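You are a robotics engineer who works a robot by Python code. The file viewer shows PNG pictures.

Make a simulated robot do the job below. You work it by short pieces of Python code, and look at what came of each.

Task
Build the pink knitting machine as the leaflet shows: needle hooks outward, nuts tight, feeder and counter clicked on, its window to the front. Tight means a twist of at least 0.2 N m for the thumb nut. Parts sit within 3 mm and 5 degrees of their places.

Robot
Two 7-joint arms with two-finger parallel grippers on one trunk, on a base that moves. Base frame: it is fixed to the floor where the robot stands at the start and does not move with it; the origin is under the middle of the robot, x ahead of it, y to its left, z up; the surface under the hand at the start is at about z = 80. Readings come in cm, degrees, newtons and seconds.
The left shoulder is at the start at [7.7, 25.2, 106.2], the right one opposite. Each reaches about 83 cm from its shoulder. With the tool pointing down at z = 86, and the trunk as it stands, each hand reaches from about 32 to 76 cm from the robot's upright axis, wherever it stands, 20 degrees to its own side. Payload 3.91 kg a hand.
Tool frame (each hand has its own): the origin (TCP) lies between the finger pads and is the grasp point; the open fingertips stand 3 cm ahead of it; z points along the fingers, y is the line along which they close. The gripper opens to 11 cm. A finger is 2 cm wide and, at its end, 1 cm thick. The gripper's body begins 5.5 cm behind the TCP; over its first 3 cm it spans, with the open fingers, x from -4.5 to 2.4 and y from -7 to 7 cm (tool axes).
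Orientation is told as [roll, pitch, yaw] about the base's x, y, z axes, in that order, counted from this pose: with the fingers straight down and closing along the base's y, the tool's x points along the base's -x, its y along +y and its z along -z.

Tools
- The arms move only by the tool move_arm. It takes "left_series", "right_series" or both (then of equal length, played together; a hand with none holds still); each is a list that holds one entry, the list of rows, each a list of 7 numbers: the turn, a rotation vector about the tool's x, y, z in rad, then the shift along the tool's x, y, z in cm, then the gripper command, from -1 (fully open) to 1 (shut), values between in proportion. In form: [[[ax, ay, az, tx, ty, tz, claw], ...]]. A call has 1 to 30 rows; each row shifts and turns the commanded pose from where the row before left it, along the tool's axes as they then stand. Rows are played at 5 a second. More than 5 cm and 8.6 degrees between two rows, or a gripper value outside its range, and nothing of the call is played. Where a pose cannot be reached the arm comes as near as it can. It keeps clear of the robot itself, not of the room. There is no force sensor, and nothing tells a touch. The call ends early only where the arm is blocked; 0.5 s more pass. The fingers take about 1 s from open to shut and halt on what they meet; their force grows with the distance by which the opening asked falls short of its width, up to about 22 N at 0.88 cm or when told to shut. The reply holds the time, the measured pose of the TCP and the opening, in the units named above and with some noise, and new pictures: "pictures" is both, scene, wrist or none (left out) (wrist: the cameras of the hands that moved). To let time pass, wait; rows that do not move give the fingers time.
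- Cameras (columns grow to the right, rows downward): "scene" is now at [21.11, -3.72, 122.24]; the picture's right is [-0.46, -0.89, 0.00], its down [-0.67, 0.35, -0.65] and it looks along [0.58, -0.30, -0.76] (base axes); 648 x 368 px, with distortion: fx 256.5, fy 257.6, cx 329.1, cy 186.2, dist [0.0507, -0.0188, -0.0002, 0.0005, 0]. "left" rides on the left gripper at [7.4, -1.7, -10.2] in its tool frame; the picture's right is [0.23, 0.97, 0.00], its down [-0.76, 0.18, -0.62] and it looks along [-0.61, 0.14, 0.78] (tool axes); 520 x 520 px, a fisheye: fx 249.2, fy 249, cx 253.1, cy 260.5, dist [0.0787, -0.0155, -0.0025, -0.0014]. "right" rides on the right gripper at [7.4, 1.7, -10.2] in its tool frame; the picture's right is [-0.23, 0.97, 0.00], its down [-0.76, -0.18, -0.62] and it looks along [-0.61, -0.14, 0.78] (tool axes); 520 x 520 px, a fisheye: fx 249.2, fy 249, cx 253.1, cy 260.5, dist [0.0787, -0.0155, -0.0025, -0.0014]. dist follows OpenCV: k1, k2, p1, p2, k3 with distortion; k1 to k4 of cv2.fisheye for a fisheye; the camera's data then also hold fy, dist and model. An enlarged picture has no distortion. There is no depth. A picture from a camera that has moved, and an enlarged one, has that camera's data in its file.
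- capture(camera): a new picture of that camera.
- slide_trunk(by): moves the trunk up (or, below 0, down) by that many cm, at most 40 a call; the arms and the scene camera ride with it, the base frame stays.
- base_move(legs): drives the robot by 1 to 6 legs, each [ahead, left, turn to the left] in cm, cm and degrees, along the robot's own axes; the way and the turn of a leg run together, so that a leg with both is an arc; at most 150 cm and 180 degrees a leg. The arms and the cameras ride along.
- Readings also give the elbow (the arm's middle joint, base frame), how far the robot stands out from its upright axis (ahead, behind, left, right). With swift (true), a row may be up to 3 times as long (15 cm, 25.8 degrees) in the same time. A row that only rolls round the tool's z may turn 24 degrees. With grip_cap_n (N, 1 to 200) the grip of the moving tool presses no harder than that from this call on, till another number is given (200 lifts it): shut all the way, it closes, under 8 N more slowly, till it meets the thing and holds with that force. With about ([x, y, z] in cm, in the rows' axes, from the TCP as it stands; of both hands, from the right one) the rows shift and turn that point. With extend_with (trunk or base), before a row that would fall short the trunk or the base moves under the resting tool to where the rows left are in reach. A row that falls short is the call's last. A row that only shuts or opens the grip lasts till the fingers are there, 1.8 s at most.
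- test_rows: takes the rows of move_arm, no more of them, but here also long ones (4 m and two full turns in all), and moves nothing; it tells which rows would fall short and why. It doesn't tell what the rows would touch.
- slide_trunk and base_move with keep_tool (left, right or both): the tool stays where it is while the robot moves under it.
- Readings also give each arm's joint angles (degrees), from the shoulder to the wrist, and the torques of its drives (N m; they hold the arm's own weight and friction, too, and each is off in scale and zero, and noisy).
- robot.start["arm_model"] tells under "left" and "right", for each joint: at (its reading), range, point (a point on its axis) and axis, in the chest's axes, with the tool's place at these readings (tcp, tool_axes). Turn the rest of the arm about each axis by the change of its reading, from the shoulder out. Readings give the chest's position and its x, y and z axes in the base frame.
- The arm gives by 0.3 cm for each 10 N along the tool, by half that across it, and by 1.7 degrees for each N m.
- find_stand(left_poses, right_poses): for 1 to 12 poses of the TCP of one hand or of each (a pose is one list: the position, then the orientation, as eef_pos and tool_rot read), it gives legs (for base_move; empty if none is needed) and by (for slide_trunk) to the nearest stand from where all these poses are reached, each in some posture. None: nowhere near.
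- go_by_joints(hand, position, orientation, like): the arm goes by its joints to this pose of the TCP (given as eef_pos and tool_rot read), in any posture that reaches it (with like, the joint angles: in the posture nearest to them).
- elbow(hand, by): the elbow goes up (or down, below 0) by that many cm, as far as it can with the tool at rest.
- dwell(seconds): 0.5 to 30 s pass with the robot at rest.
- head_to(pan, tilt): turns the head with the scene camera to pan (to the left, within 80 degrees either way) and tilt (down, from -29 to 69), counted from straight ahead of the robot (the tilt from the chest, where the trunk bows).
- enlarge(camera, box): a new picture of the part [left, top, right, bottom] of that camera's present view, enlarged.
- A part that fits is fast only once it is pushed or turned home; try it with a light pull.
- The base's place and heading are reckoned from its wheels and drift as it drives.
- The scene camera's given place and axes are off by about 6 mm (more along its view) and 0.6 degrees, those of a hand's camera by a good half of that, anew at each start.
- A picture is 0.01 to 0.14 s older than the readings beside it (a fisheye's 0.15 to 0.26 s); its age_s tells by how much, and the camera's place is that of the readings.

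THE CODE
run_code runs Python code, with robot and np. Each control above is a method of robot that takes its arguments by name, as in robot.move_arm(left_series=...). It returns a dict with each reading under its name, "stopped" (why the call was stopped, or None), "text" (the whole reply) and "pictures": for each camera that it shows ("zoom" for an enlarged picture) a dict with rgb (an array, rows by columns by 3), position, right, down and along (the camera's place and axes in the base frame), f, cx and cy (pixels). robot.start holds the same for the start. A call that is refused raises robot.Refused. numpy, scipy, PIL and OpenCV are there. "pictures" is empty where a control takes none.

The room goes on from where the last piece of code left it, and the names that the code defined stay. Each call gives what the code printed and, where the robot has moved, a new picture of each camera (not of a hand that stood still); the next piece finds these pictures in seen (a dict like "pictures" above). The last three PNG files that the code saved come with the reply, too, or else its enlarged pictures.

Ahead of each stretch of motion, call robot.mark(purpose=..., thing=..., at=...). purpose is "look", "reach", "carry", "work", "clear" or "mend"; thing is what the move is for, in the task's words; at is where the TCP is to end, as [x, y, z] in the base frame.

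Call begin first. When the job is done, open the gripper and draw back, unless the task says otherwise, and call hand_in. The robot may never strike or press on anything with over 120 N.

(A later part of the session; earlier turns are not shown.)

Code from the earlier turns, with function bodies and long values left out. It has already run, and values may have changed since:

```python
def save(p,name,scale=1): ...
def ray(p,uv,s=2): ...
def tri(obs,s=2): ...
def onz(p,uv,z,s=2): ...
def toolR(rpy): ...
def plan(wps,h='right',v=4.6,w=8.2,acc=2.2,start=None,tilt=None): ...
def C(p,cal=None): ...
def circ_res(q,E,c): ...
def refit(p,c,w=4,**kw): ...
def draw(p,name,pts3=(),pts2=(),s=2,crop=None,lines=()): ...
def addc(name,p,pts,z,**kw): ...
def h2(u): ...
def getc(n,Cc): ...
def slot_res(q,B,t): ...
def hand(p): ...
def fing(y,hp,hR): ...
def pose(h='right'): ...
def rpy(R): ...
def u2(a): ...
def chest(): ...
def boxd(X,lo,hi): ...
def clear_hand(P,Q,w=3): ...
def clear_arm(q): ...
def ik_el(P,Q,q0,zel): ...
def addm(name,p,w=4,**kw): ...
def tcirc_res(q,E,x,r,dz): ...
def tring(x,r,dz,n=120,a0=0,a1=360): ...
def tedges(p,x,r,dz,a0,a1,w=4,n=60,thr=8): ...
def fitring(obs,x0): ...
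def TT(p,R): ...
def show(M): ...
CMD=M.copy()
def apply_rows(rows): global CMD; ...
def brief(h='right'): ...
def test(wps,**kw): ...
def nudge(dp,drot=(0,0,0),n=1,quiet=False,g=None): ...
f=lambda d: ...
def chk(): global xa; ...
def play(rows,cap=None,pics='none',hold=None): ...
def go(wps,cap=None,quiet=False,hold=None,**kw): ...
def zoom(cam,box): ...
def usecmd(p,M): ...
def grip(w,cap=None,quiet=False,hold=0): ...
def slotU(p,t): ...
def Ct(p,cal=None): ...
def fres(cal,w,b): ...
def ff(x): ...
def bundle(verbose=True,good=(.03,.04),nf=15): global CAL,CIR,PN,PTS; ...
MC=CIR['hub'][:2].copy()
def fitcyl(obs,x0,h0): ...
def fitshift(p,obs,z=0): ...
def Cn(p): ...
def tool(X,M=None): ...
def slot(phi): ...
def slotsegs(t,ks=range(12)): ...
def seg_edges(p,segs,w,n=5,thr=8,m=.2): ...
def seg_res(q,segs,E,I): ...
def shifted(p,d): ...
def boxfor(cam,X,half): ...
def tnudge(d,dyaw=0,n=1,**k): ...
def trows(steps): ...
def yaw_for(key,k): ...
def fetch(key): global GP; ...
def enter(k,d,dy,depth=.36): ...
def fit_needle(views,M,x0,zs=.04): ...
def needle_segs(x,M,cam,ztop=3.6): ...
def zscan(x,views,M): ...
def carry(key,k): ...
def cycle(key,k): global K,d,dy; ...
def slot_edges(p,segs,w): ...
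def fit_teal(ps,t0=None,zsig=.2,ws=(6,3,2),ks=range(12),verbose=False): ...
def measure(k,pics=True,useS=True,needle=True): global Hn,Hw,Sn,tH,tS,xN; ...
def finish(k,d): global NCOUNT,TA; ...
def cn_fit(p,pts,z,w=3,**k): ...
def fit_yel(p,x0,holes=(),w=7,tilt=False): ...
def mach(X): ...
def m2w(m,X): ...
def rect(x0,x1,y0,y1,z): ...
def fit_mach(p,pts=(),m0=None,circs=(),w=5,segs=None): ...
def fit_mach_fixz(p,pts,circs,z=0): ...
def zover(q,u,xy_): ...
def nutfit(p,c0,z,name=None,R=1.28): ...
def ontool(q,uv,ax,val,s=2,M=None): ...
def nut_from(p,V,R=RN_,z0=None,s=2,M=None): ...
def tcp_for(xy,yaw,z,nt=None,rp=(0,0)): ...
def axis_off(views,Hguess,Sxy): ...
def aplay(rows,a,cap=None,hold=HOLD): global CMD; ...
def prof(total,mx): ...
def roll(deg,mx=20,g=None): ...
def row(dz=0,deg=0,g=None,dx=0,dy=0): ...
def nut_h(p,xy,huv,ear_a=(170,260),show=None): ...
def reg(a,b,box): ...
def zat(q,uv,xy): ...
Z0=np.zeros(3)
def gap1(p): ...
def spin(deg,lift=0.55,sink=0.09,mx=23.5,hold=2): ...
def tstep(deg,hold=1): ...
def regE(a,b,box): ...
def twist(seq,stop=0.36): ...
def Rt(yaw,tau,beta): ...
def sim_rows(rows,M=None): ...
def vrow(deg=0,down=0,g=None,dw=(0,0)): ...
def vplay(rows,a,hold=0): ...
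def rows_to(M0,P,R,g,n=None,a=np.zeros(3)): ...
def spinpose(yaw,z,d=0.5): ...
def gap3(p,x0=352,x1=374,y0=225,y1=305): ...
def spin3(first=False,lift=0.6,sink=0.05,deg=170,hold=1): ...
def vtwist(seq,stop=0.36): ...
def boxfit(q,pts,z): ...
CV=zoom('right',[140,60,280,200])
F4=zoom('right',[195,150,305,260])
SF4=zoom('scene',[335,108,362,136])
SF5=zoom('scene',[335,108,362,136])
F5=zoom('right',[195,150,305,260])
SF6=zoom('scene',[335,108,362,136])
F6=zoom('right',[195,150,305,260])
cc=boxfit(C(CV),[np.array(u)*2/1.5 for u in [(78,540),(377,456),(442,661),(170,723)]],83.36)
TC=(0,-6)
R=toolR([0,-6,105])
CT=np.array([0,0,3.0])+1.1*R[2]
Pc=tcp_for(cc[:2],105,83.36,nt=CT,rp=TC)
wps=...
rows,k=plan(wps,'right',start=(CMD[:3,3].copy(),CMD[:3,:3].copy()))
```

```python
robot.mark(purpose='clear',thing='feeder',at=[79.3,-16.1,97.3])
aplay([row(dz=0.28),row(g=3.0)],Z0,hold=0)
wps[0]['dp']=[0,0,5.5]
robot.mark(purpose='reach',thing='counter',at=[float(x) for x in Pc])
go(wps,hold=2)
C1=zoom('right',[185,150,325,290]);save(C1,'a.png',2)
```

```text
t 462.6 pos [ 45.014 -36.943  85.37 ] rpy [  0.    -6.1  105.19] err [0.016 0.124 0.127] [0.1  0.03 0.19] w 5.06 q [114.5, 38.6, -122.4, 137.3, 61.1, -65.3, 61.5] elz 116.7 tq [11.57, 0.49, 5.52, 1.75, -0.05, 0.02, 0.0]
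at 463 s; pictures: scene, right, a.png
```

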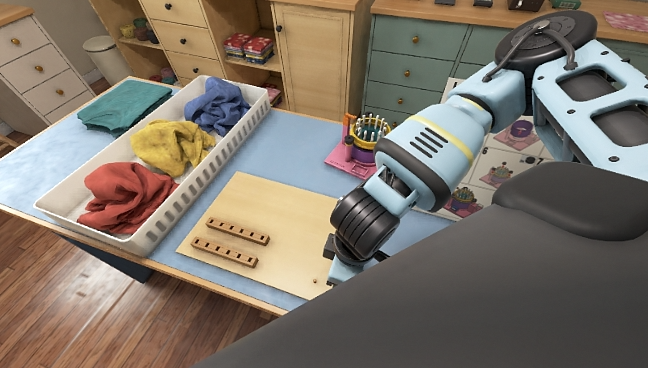

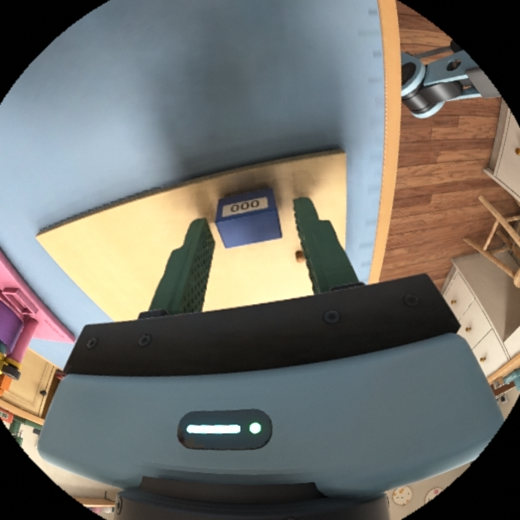

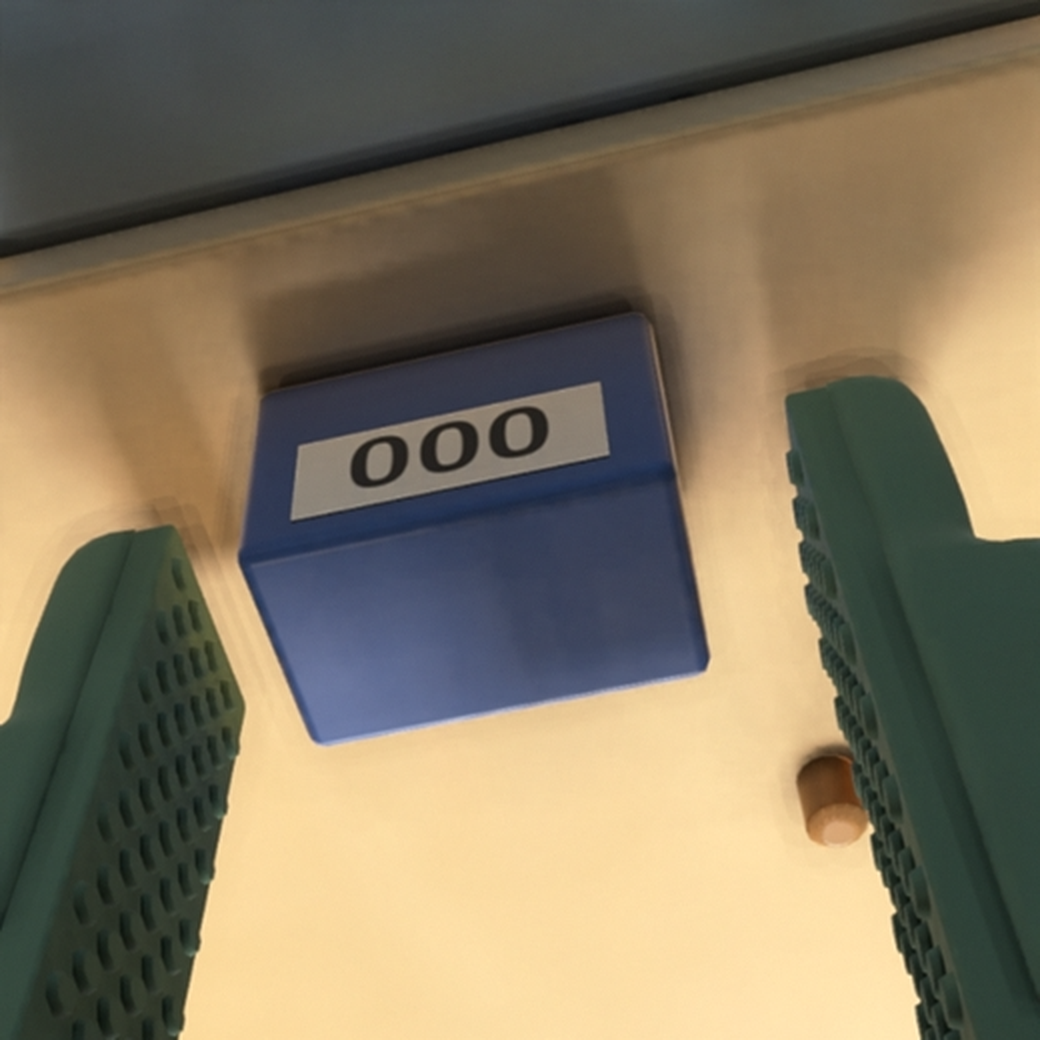

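```python
grip(0,hold=1)
SK=np.array([71.97,-25.30])
P=tcp_for(SK,3.35,86.3,nt=CT,rp=TC);print(P)
wps=[dict(dp=[0.3,0.3,4],yaw=103,rp=TC,b=2.2),dict(p=[P[0]-5,P[1]-0.6,P[2]+1.6],yaw=6,rp=TC,b=3.5),dict(p=P,yaw=3.35,rp=TC,v=3)]
test(wps)
rows,k=plan(wps,'right',start=(CMD[:3,3].copy(),CMD[:3,:3].copy()))
for M in sim_rows(rows):
    q_,err,el=ik_el(M[:3,3],M[:3,:3],np.array([120,40,-126,120,80,-66,70.]),117);print(M[:3,3].round(1).tolist(),rpy(M[:3,:3]).round(0)[2],round(min(clear_hand(M[:3,3],M[:3,:3]).values()),1),round(clear_arm(q_),1),q_.round(0))
```

```text
t 463.4 pos [ 45.013 -36.943  85.37 ] rpy [  0.01  -6.1  105.18] err [0.015 0.124 0.127] [0.1  0.04 0.18] w 3.48 q [114.5, 38.6, -122.4, 137.3, 61.1, -65.3, 61.5] elz 116.7 tq [11.65, 0.17, 5.58, 1.69, -0.05, 0.04, 0.02] 
[ 71.657 -25.318  88.184]
16 every row is in reach
[45.1, -37.0, 86.5] 104.0 20.4 11.6 [ 115.   39. -120.  138.   63.  -67.   61.]
[45.9, -36.5, 88.9] 100.0 21.0 11.4 [ 114.   43. -114.  139.   68.  -71.   61.]
[47.6, -35.6, 89.3] 92.0 20.0 11.2 [ 114.   45. -112.  137.   69.  -72.   65.]
[49.4, -34.7, 89.3] 85.0 18.9 11.0 [ 114.   47. -112.  135.   70.  -73.   69.]
[51.1, -33.8, 89.4] 77.0 17.9 10.8 [ 114.   48. -111.  132.   71.  -73.   72.]
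[52.8, -33.0, 89.4] 69.0 16.8 10.7 [ 114.   49. -110.  130.   72.  -73.   76.]
[54.5, -32.1, 89.5] 61.0 15.6 10.6 [ 114.   50. -109.  127.   73.  -74.   80.]
[56.2, -31.2, 89.5] 53.0 14.3 10.5 [ 114.   50. -109.  124.   74.  -74.   85.]
[58.0, -30.3, 89.6] 46.0 13.1 10.4 [ 114.   51. -108.  121.   75.  -74.   89.]
[59.7, -29.5, 89.6] 38.0 12.0 10.4 [ 114.   51. -108.  117.   76.  -75.   93.]
[61.4, -28.6, 89.7] 30.0 11.0 10.4 [ 114.   51. -107.  113.   78.  -75.   97.]
[63.1, -27.7, 89.7] 22.0 10.2 10.4 [ 113.   50. -107.  110.   79.  -76.  101.]
[64.9, -26.8, 89.7] 14.0 9.5 9.8 [ 113.   50. -106.  105.   80.  -76.  105.]
[67.6, -25.9, 89.4] 7.0 8.5 8.5 [ 113.   49. -107.   99.   82.  -75.  107.]
[70.4, -25.5, 88.6] 4.0 7.5 6.8 [ 114.   49. -109.   94.   83.  -73.  105.]
[71.7, -25.3, 88.2] 3.0 7.4 6.0 [ 114.   49. -110.   91.   84.  -72.  103.]
at 463 s; pictures: scene, right
```

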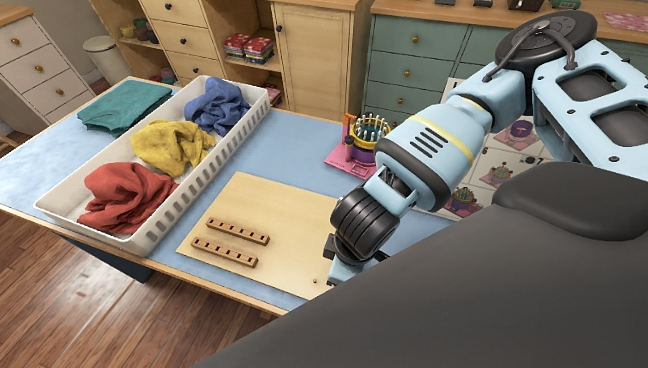

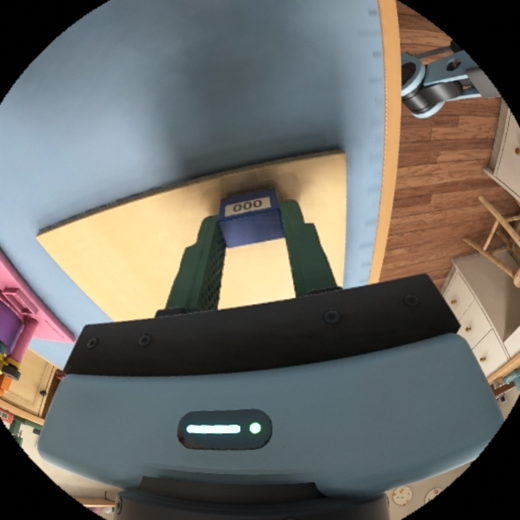

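```python
robot.mark(purpose='carry',thing='counter',at=[float(x) for x in tcp_for(SK,3.35,83.75,nt=CT,rp=TC)])
go(wps)
C2=zoom('right',[185,135,315,265]);save(C2,'a.png',2)
SC2=zoom('scene',[335,135,385,182]);save(SC2,'b.png',2)
```

```text
t 467.3 pos [ 71.725 -25.19   88.362] rpy [ 0.28 -5.9   3.63] err [0.068 0.129 0.179] [0.27 0.11 0.31] w 3.48 q [117.2, 48.3, -113.4, 92.2, 85.8, -70.7, 103.1] elz 117.94 tq [15.62, -0.87, 7.57, -0.48, -0.05, -0.01, -0.02]
at 467 s; pictures: scene, right, a.png, b.png
```

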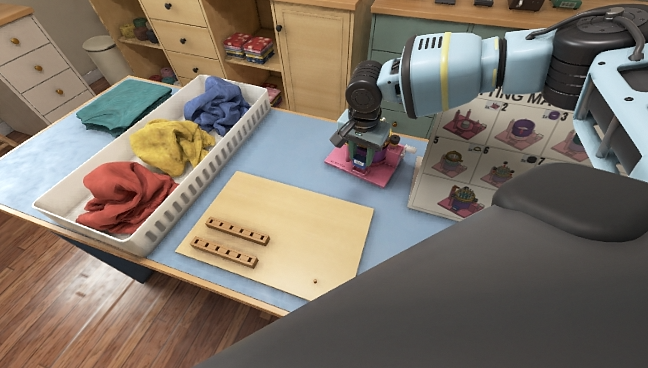

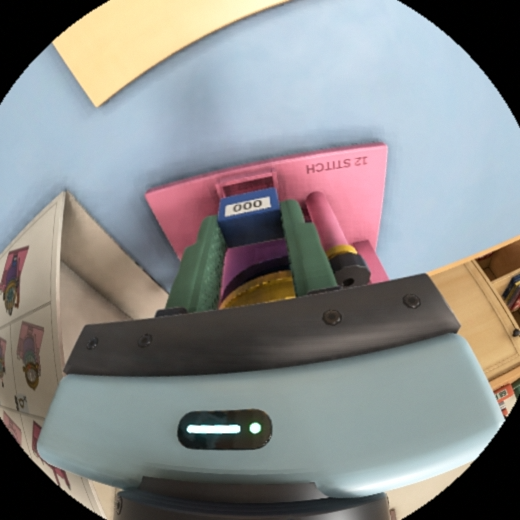

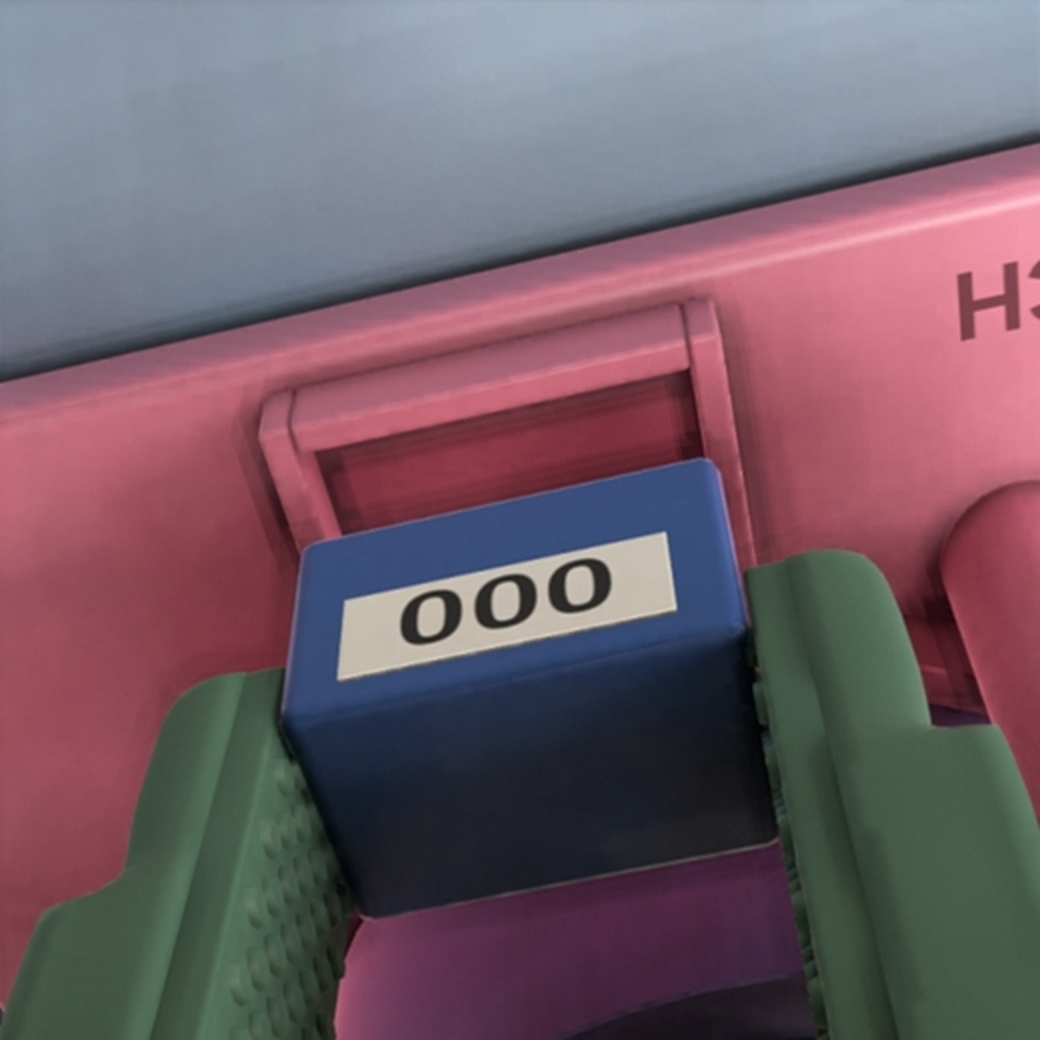

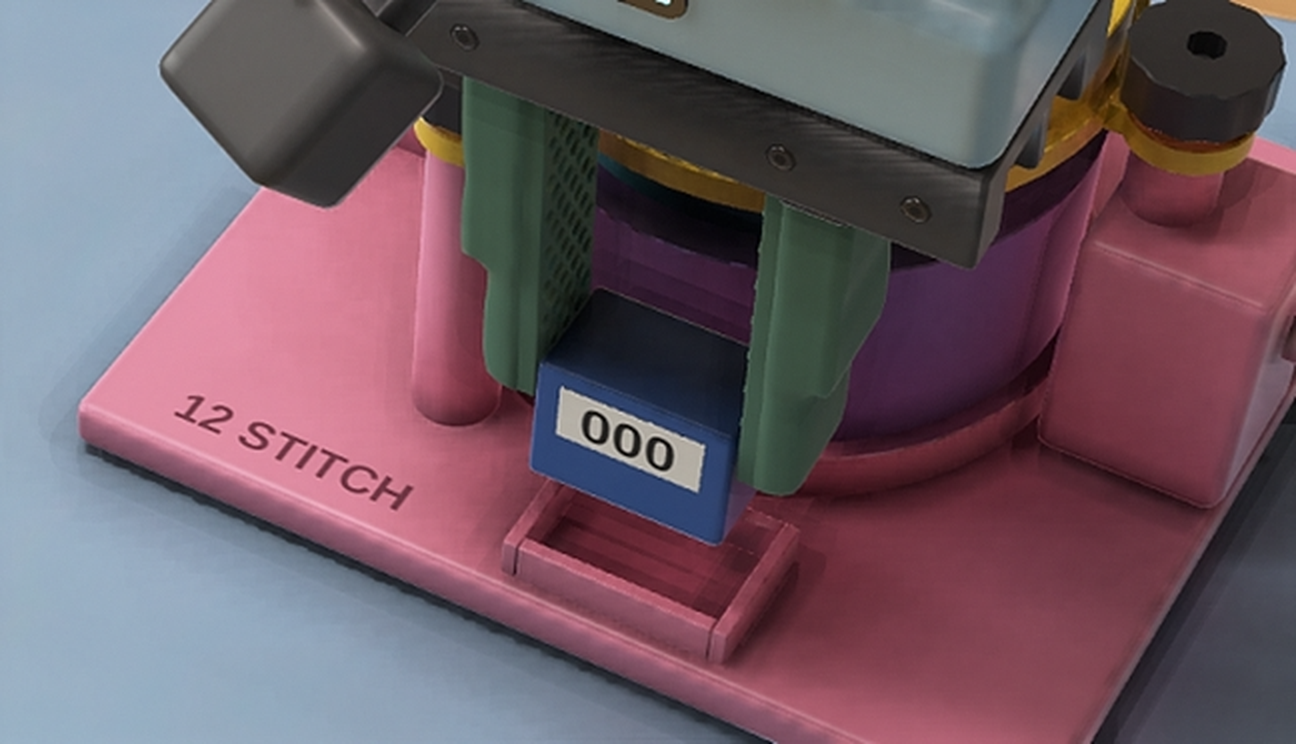

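```python
qh,qs=C(C2),C(SC2)
T=lambda a,b:tri([(qh,a),(qs,b)])
sl,e1=T((690,369),(523,537));sr,e2=T((316,452),(719,620));cl,e3=T((713,455),(530,469));cr,e4=T((304,547),(722,546))
print(sl.round(2),sr.round(2),cl.round(2),cr.round(2),e1,e2,e3,e4)
# hand camera alone, by known levels
for zs,zc in ((81.92,83.83),):
    a=np.array([onz(qh,u,zs) for u in [(690,369),(316,452)]]);b=np.array([onz(qh,u,zc) for u in [(713,455),(304,547)]])
    print(a.round(2),b.round(2),np.linalg.norm(a[0]-a[1]),np.linalg.norm(b[0]-b[1]),(a.mean(0)-b.mean(0)).round(3),np.degrees(np.arctan2(*(a[0]-a[1])[1::-1])),np.degrees(np.arctan2(*(b[0]-b[1])[1::-1])))
d=axis_off([(C2,(508.5,501),[(503,410.5)]),(SC2,(626,507.5),[(621,578.5)])],None,SK-[1.1,0]);print(d)
top=np.array([onz(qh,u,86.3) for u in [(282,715),(750,626),(779,842),(364,920)]]);print(top.round(2),np.linalg.norm(np.roll(top,-1,0)-top,axis=1).round(2))
```

```text
[ 70.53 -23.62  82.33] [ 71.   -27.11  81.91] [ 70.51 -23.59  83.99] [ 70.83 -27.04  83.87] [0.064 0.064] [0.026 0.026] [0.018 0.018] [0.024 0.024]
[[ 70.78 -23.64  81.92]
 [ 70.97 -27.1   81.92]] [[ 70.61 -23.59  83.83]
 [ 70.83 -27.04  83.83]] 3.4599798752257875 3.45136075622451 [ 0.155 -0.055 -1.91 ] 93.13047413391921 93.7268440082319
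right az -9.2 offsets [-0.033]
scene az 25.0 offsets [-0.064]
[ 0.059 -0.043]
[[ 70.77 -27.01  86.3 ]
 [ 70.63 -23.56  86.3 ]
 [ 72.65 -23.5   86.3 ]
 [ 72.85 -26.89  86.3 ]] [3.46 2.02 3.39 2.08]
at 467 s; pictures: none, as the robot has not moved
```

```python
go([dict(dp=[0.18,-0.045,-1.6],yaw=3.1,rp=TC)])
C3=zoom('right',[195,145,305,255]);save(C3,'a.png',2)
SC3=zoom('scene',[346,153,374,180]);save(SC3,'b.png',2)
```

```text
t 468.4 pos [ 72.013 -25.448  86.68 ] rpy [ 0.24 -5.88  3.23] err [ 0.176 -0.085  0.096] [0.23 0.13 0.15] w 3.48 q [115.3, 48.1, -113.5, 91.4, 84.8, -69.2, 103.5] elz 117.07 tq [15.7, 0.23, 7.49, -0.31, -0.05, -0.05, 0.03]
at 468 s; pictures: scene, right, a.png, b.png
```

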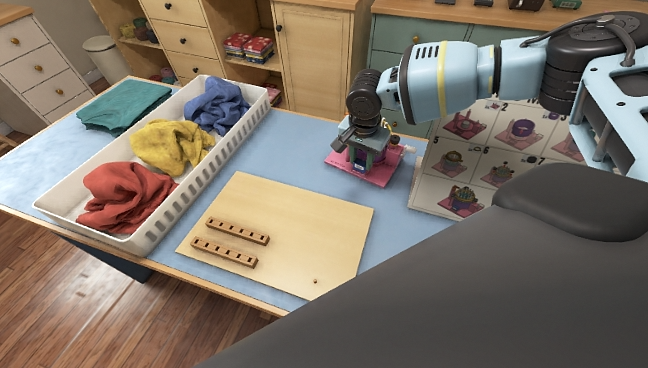

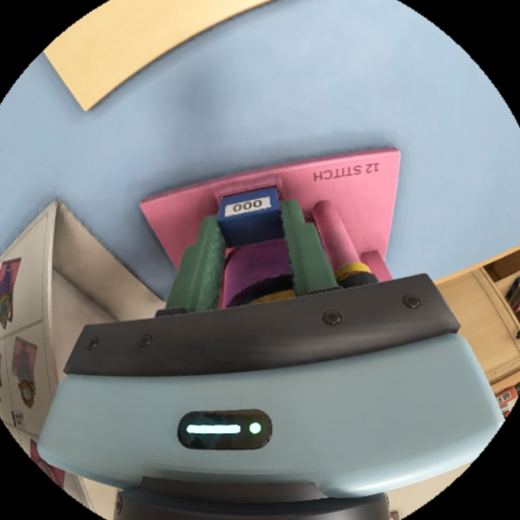

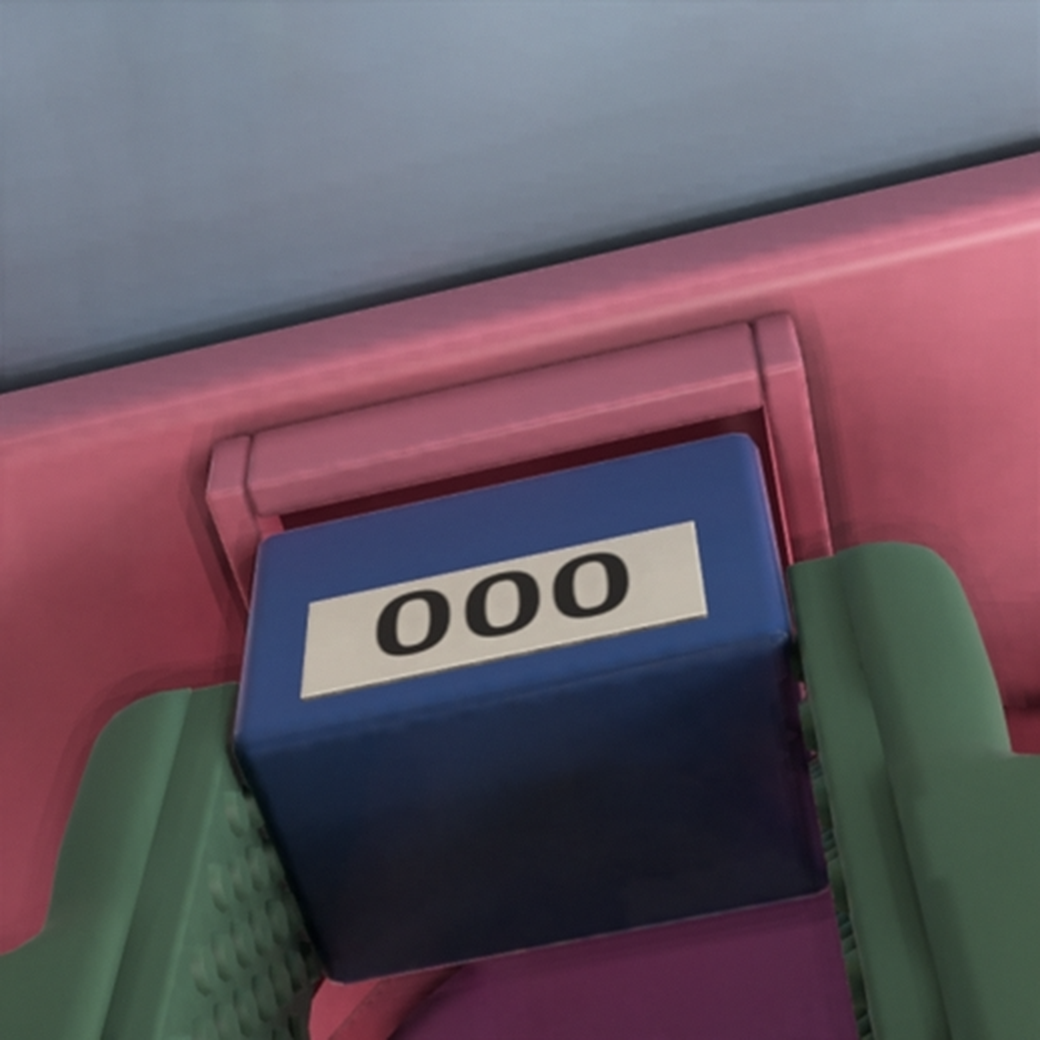

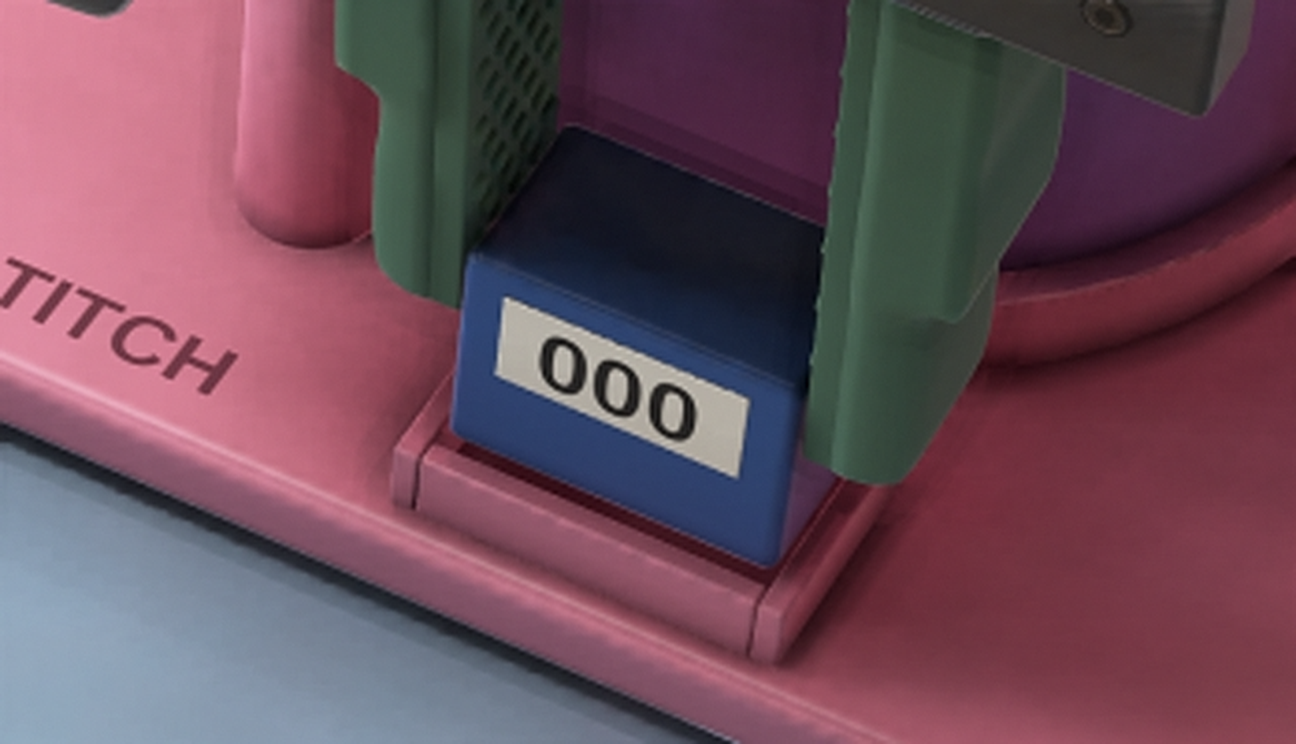

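```python
qh,qs=C(C3),C(SC3)
sl,e1=T((764,406),(437,431));sr,e2=T((257,517),(772,582));cl,e3=T((750,429),(451,432));cr,e4=T((260,537),(778,572))
print(sl.round(2),sr.round(2),cl.round(2),cr.round(2),e1,e2,e3,e4,((sl+sr-cl-cr)/2).round(3))
for zs,zc in ((82.0,82.23),(82.0,82.13)):
    a=np.array([onz(qh,u,zs) for u in [(764,406),(257,517)]]);b=np.array([onz(qh,u,zc) for u in [(750,429),(260,537)]])
    print(np.linalg.norm(a[0]-a[1]),np.linalg.norm(b[0]-b[1]),(a.mean(0)-b.mean(0)).round(3),np.degrees(np.arctan2(*(a[0]-a[1])[1::-1])),np.degrees(np.arctan2(*(b[0]-b[1])[1::-1])))
```

```text
[ 70.68 -23.54  82.2 ] [ 71.01 -27.13  81.94] [ 70.86 -23.63  82.11] [ 71.13 -27.14  81.99] [0.019 0.019] [0.019 0.019] [0.009 0.009] [0.007 0.007] [-0.147  0.048  0.026]
3.6017833469036074 3.4523706134385947 [-0.028  0.044 -0.23 ] 93.03753795743948 93.2036481060717
3.6017833469036074 3.477842546994131 [-0.083  0.054 -0.13 ] 93.03753795743948 93.20364810607167
at 468 s; pictures: none, as the robot has not moved
```

```python
go([dict(dp=[-0.02,0.045,-0.1],yaw=3.1,rp=TC),dict(dp=[0,0,-0.8],yaw=3.1,rp=TC,v=0.35)],hold=2)
C4=zoom('right',[195,145,305,255]);save(C4,'a.png',1.5)
SC4=zoom('scene',[346,153,374,180]);save(SC4,'b.png',2)
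```

```text
t 469.7 pos [ 72.005 -25.482  85.907] rpy [ 0.01 -6.08  3.13] err [ 0.188 -0.163  0.223] [ 0.02 -0.08  0.03] w 3.48 q [114.2, 47.0, -114.7, 90.0, 84.7, -67.6, 103.5] elz 117.01 tq [15.44, -2.16, 7.91, -0.3, 0.05, 0.35, 0.02]
at 470 s; pictures: scene, right, a.png, b.png
```

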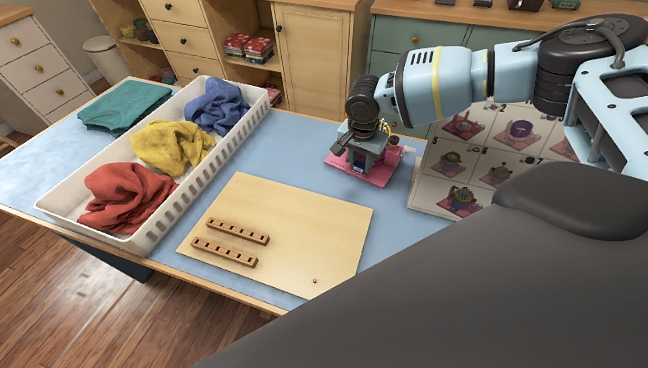

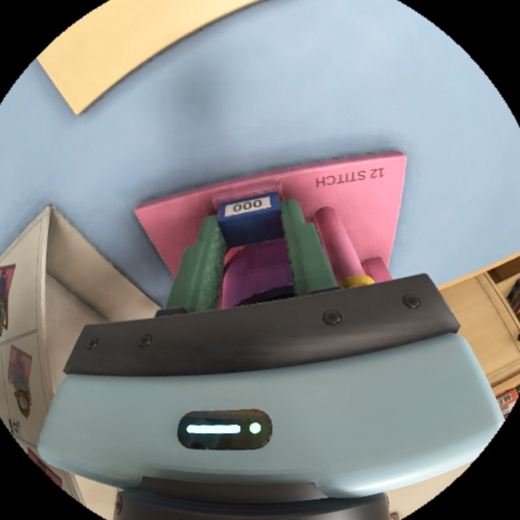

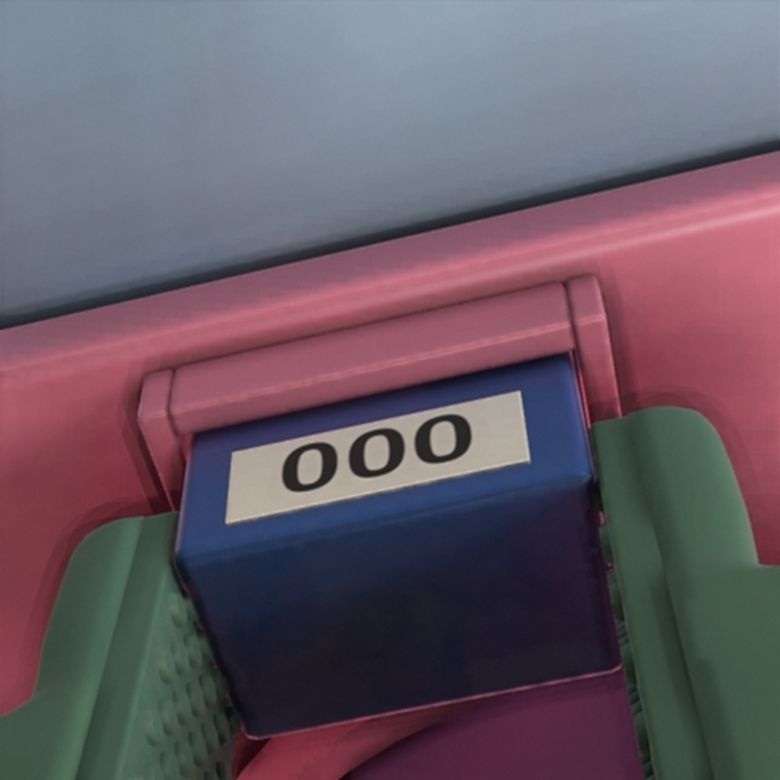

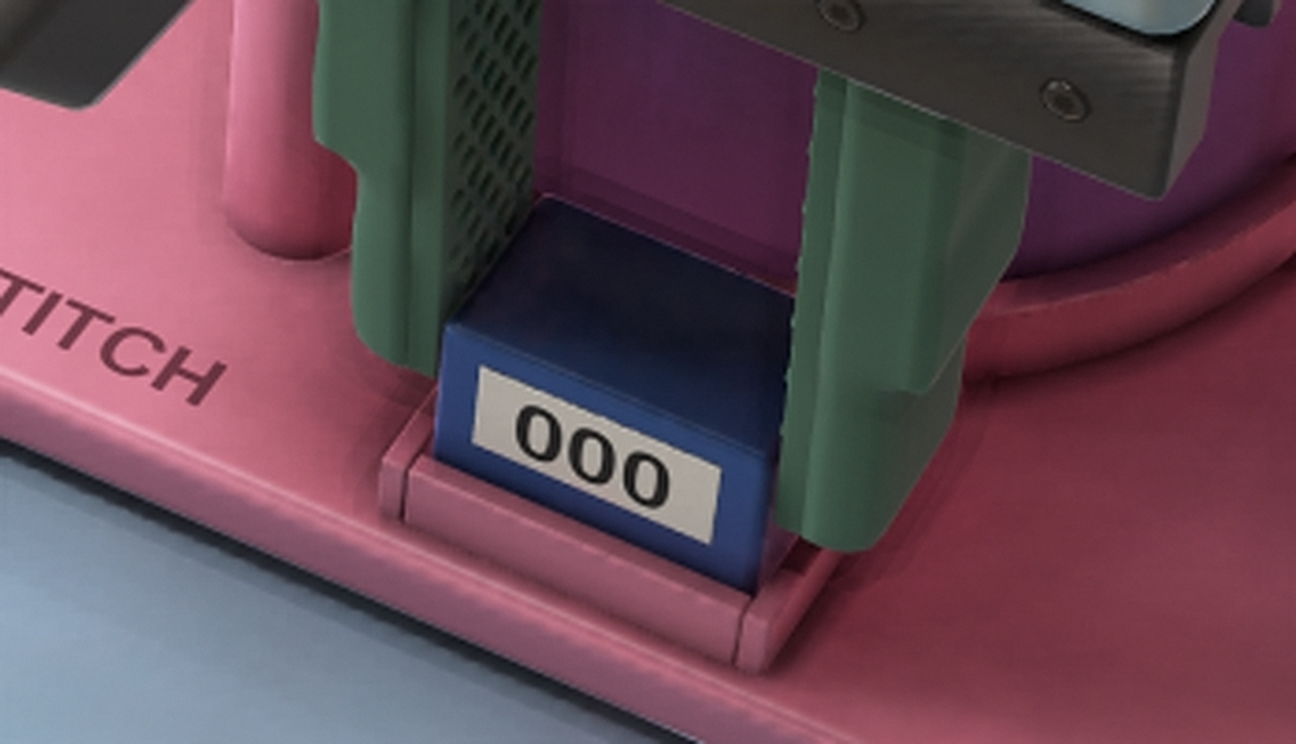

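```python
robot.mark(purpose='work',thing='counter',at=[float(CMD[0,3]),float(CMD[1,3]),84.8])
vplay([vrow(0,0.3),vrow(0,0.3),vrow(0,0.25)],Z0,hold=1);brief()
SC5=zoom('scene',[346,153,374,180]);C5=zoom('right',[195,145,305,255])
save(np.hstack([s['rgb'][120:350,180:440] for s in (SC4,SC5)]),'b.png',3)
save(np.hstack([s['rgb'][170:500,80:440] for s in (C4,C5)]),'a.png',2)
```

```text
t 470.6 pos [ 71.999 -25.482  85.9  ] rpy [ 0.02 -6.17  3.11] err [ 0.182 -0.163  1.066] [ 0.03 -0.17  0.02] w 3.48 q [113.9, 46.8, -114.5, 89.5, 84.6, -67.7, 103.2] elz 116.76 tq [8.4, -4.77, 4.41, 0.23, 0.14, 1.37, 0.05]
at 471 s; pictures: scene, b.png, a.png
```

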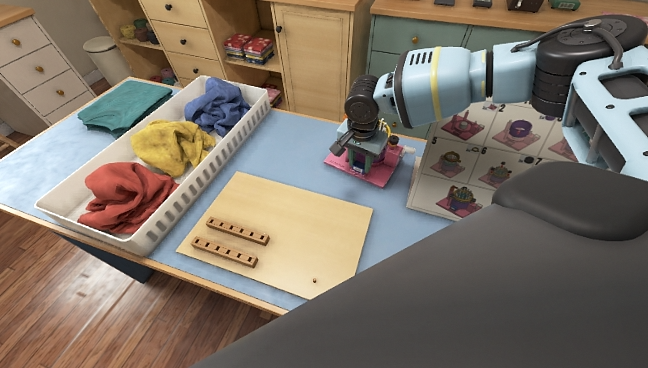

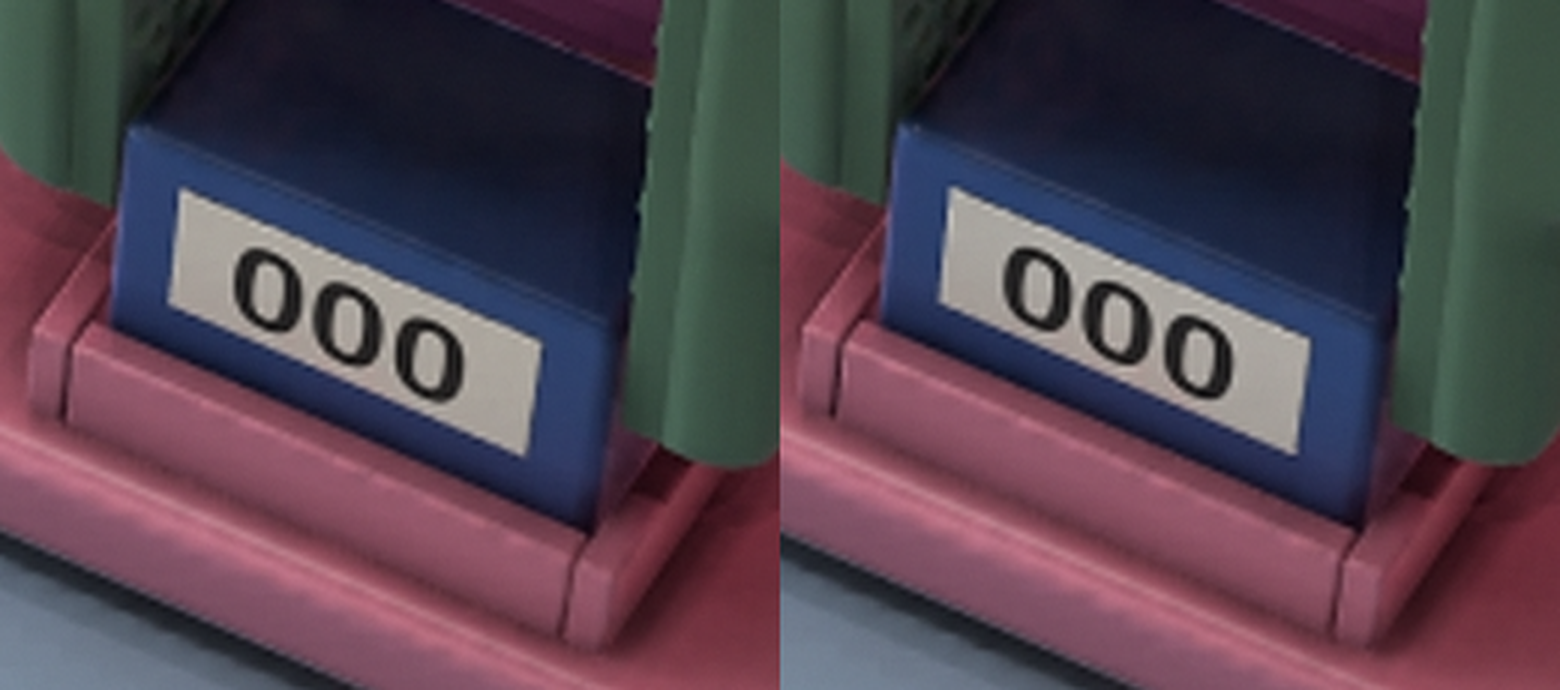

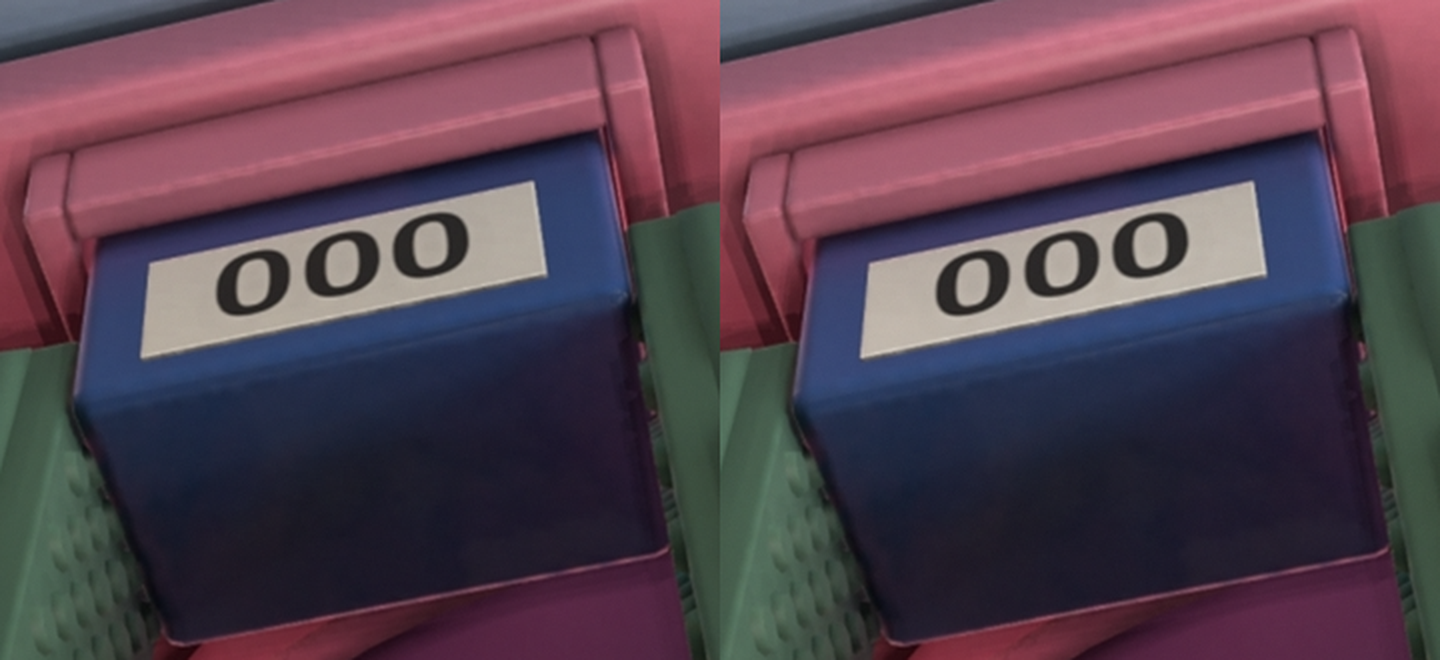

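```python
SC6=zoom('scene',[330,118,392,176]);save(SC6,'b.png',2)
C6=zoom('right',[280,200,400,320]);save(C6,'a.png',1.6)
q=C(SC6);print(CMD[:3,3])
```

```text
[ 71.817 -25.318  84.834]
at 471 s; pictures: b.png, a.png
```

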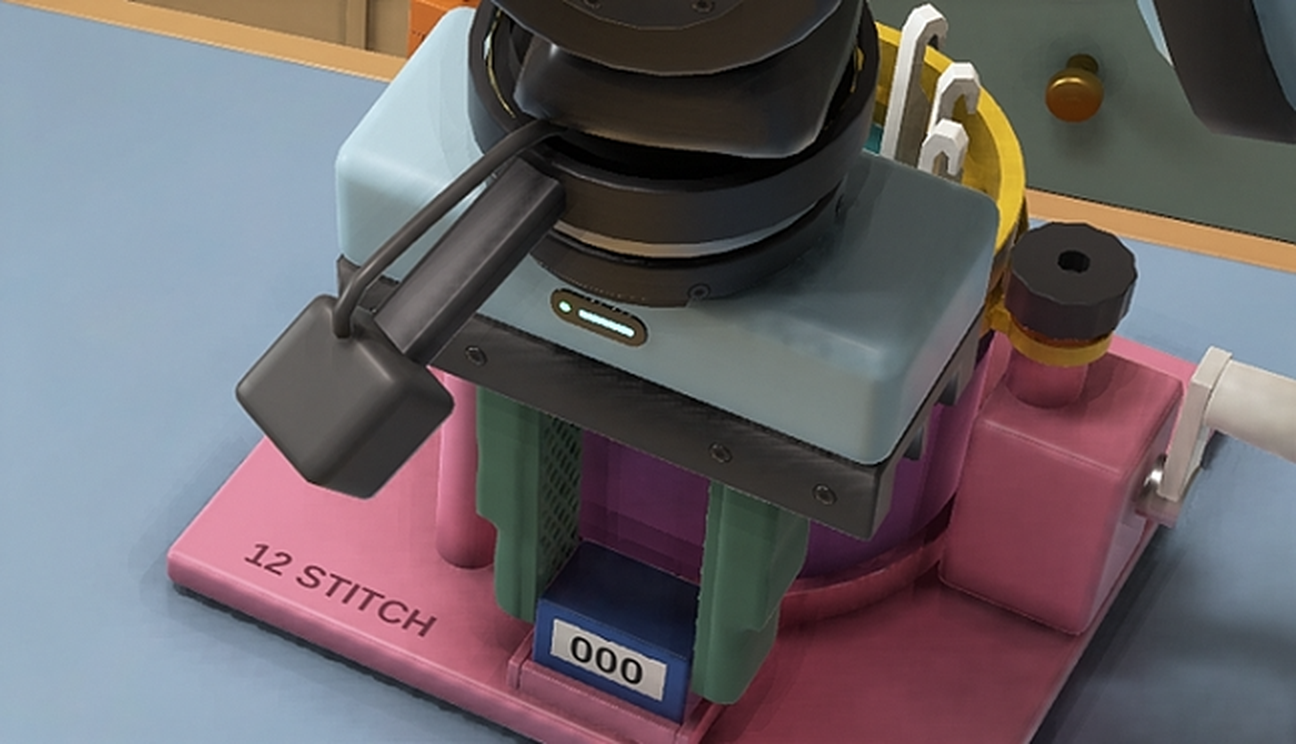

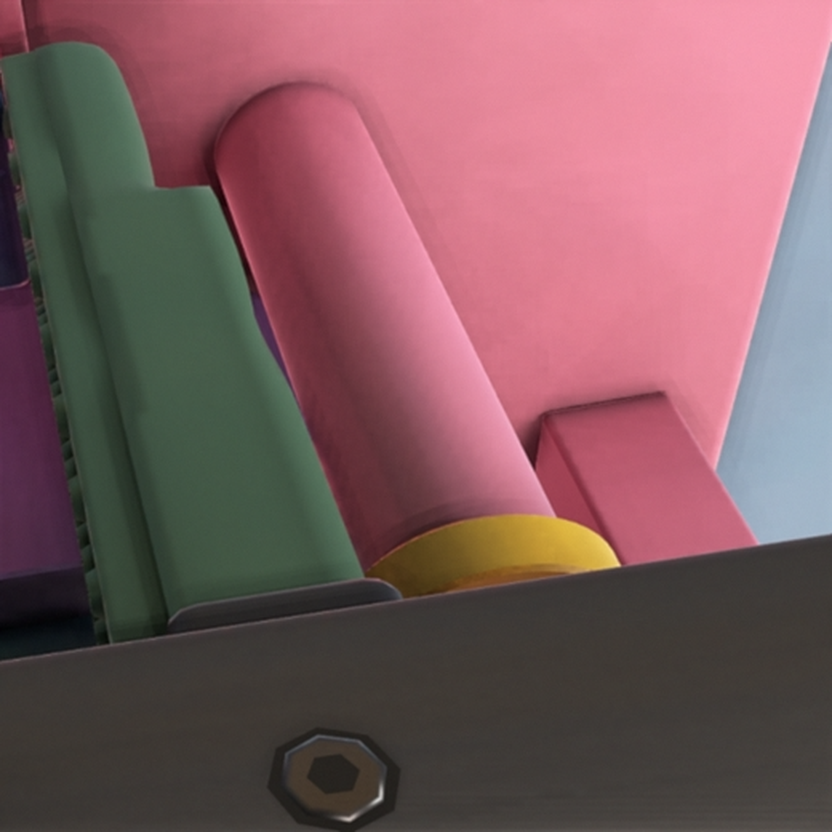

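```python
p_,R_=pose();M=np.eye(4);M[:3,:3]=R_;M[:3,3]=p_
q=C(SC6)
print('tip',ontool(q,(696,696),0,0.97,M=M).round(2),'rail bottom',ontool(q,(872,541),0,2.3,M=M).round(2),'rail top',ontool(q,(878,468),0,2.3,M=M).round(2))
qh=C(C6)
print('rail edge (hand cam)',[ontool(qh,np.array(u)*2/1.6,0,2.3).round(2) for u in [(0,660),(830,535)]])
print('carrier',[ontool(qh,np.array(u)*2/1.6,0,x).round(2) for u in [(172,612),(395,583)] for x in (1.1,2.0)])
print('nut1 top in tool',tool([73.62,-20.4,89.45],M).round(2))
# depth of the counter: window's lower corners against the rim, before and now (scene, same zoom)
for s,w,r in [(SC3,[(497,374),(739,478)],[(419,457),(760,599)]),(SC4,[(473,445),(713,545)],[(407,470),(746,611)])]:
    qq=C(s)
    def onx(u,xm):
        o,d=ray(qq,u,2);n=u2(3.35);t=(xm-np.dot(o-np.r_[MC[:2],0],n))/np.dot(d,n);return o+t*d
    print([onx(u,-8.84)[2].round(2) for u in w],[onx(u,-9.2)[2].round(2) for u in r])
qq=C(SC3);print('foot',onx((600,495),-8.84)[2].round(2),'top',onx((630,318),-8.84)[2].round(2),'rim foot',onx((412,511),-9.22)[2].round(2),onx((750,654),-9.22)[2].round(2))
```

```text
tip [ 0.97 -1.62  3.44] rail bottom [ 2.3  -5.31 -5.31] rail top [ 2.3  -5.21 -7.3 ]
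rail edge (hand cam) [array([ 2.3 ,  1.32, -5.53]), array([ 2.3 ,  4.72, -5.55])]
carrier [array([ 1.1 ,  2.18, -4.3 ]), array([ 2.  ,  2.12, -5.13]), array([ 1.1 ,  3.35, -4.34]), array([ 2.  ,  3.11, -5.17])]
nut1 top in tool [-2.26  4.99 -3.32]
[np.float64(83.19), np.float64(83.17)] [np.float64(82.02), np.float64(82.07)]
[np.float64(82.3), np.float64(82.33)] [np.float64(81.98), np.float64(82.04)]
foot 82.13 top 84.69 rim foot 81.23 81.27
at 471 s; pictures: none, as the robot has not moved
```

```python
vplay([vrow(0,-0.6),vrow(0,-0.45),vrow(0,-0.25)],Z0,hold=1);brief()
SC7=zoom('scene',[346,153,374,180]);C7=zoom('right',[195,145,305,255])
save(np.hstack([s['rgb'][120:350,180:440] for s in (SC5,SC7)]),'b.png',3)
save(np.hstack([s['rgb'][170:500,80:440] for s in (C5,C7)]),'a.png',2)
```

```text
t 471.6 pos [ 71.849 -25.317  86.199] rpy [ 0.14 -5.99  3.08] err [0.032 0.002 0.066] [ 0.14  0.02 -0.  ] w 3.48 q [114.3, 47.2, -114.0, 90.2, 84.7, -68.3, 103.4] elz 117.12 tq [16.32, -2.2, 8.27, -0.39, 0.02, 0.37, 0.06]
at 472 s; pictures: scene, right, b.png, a.png
```

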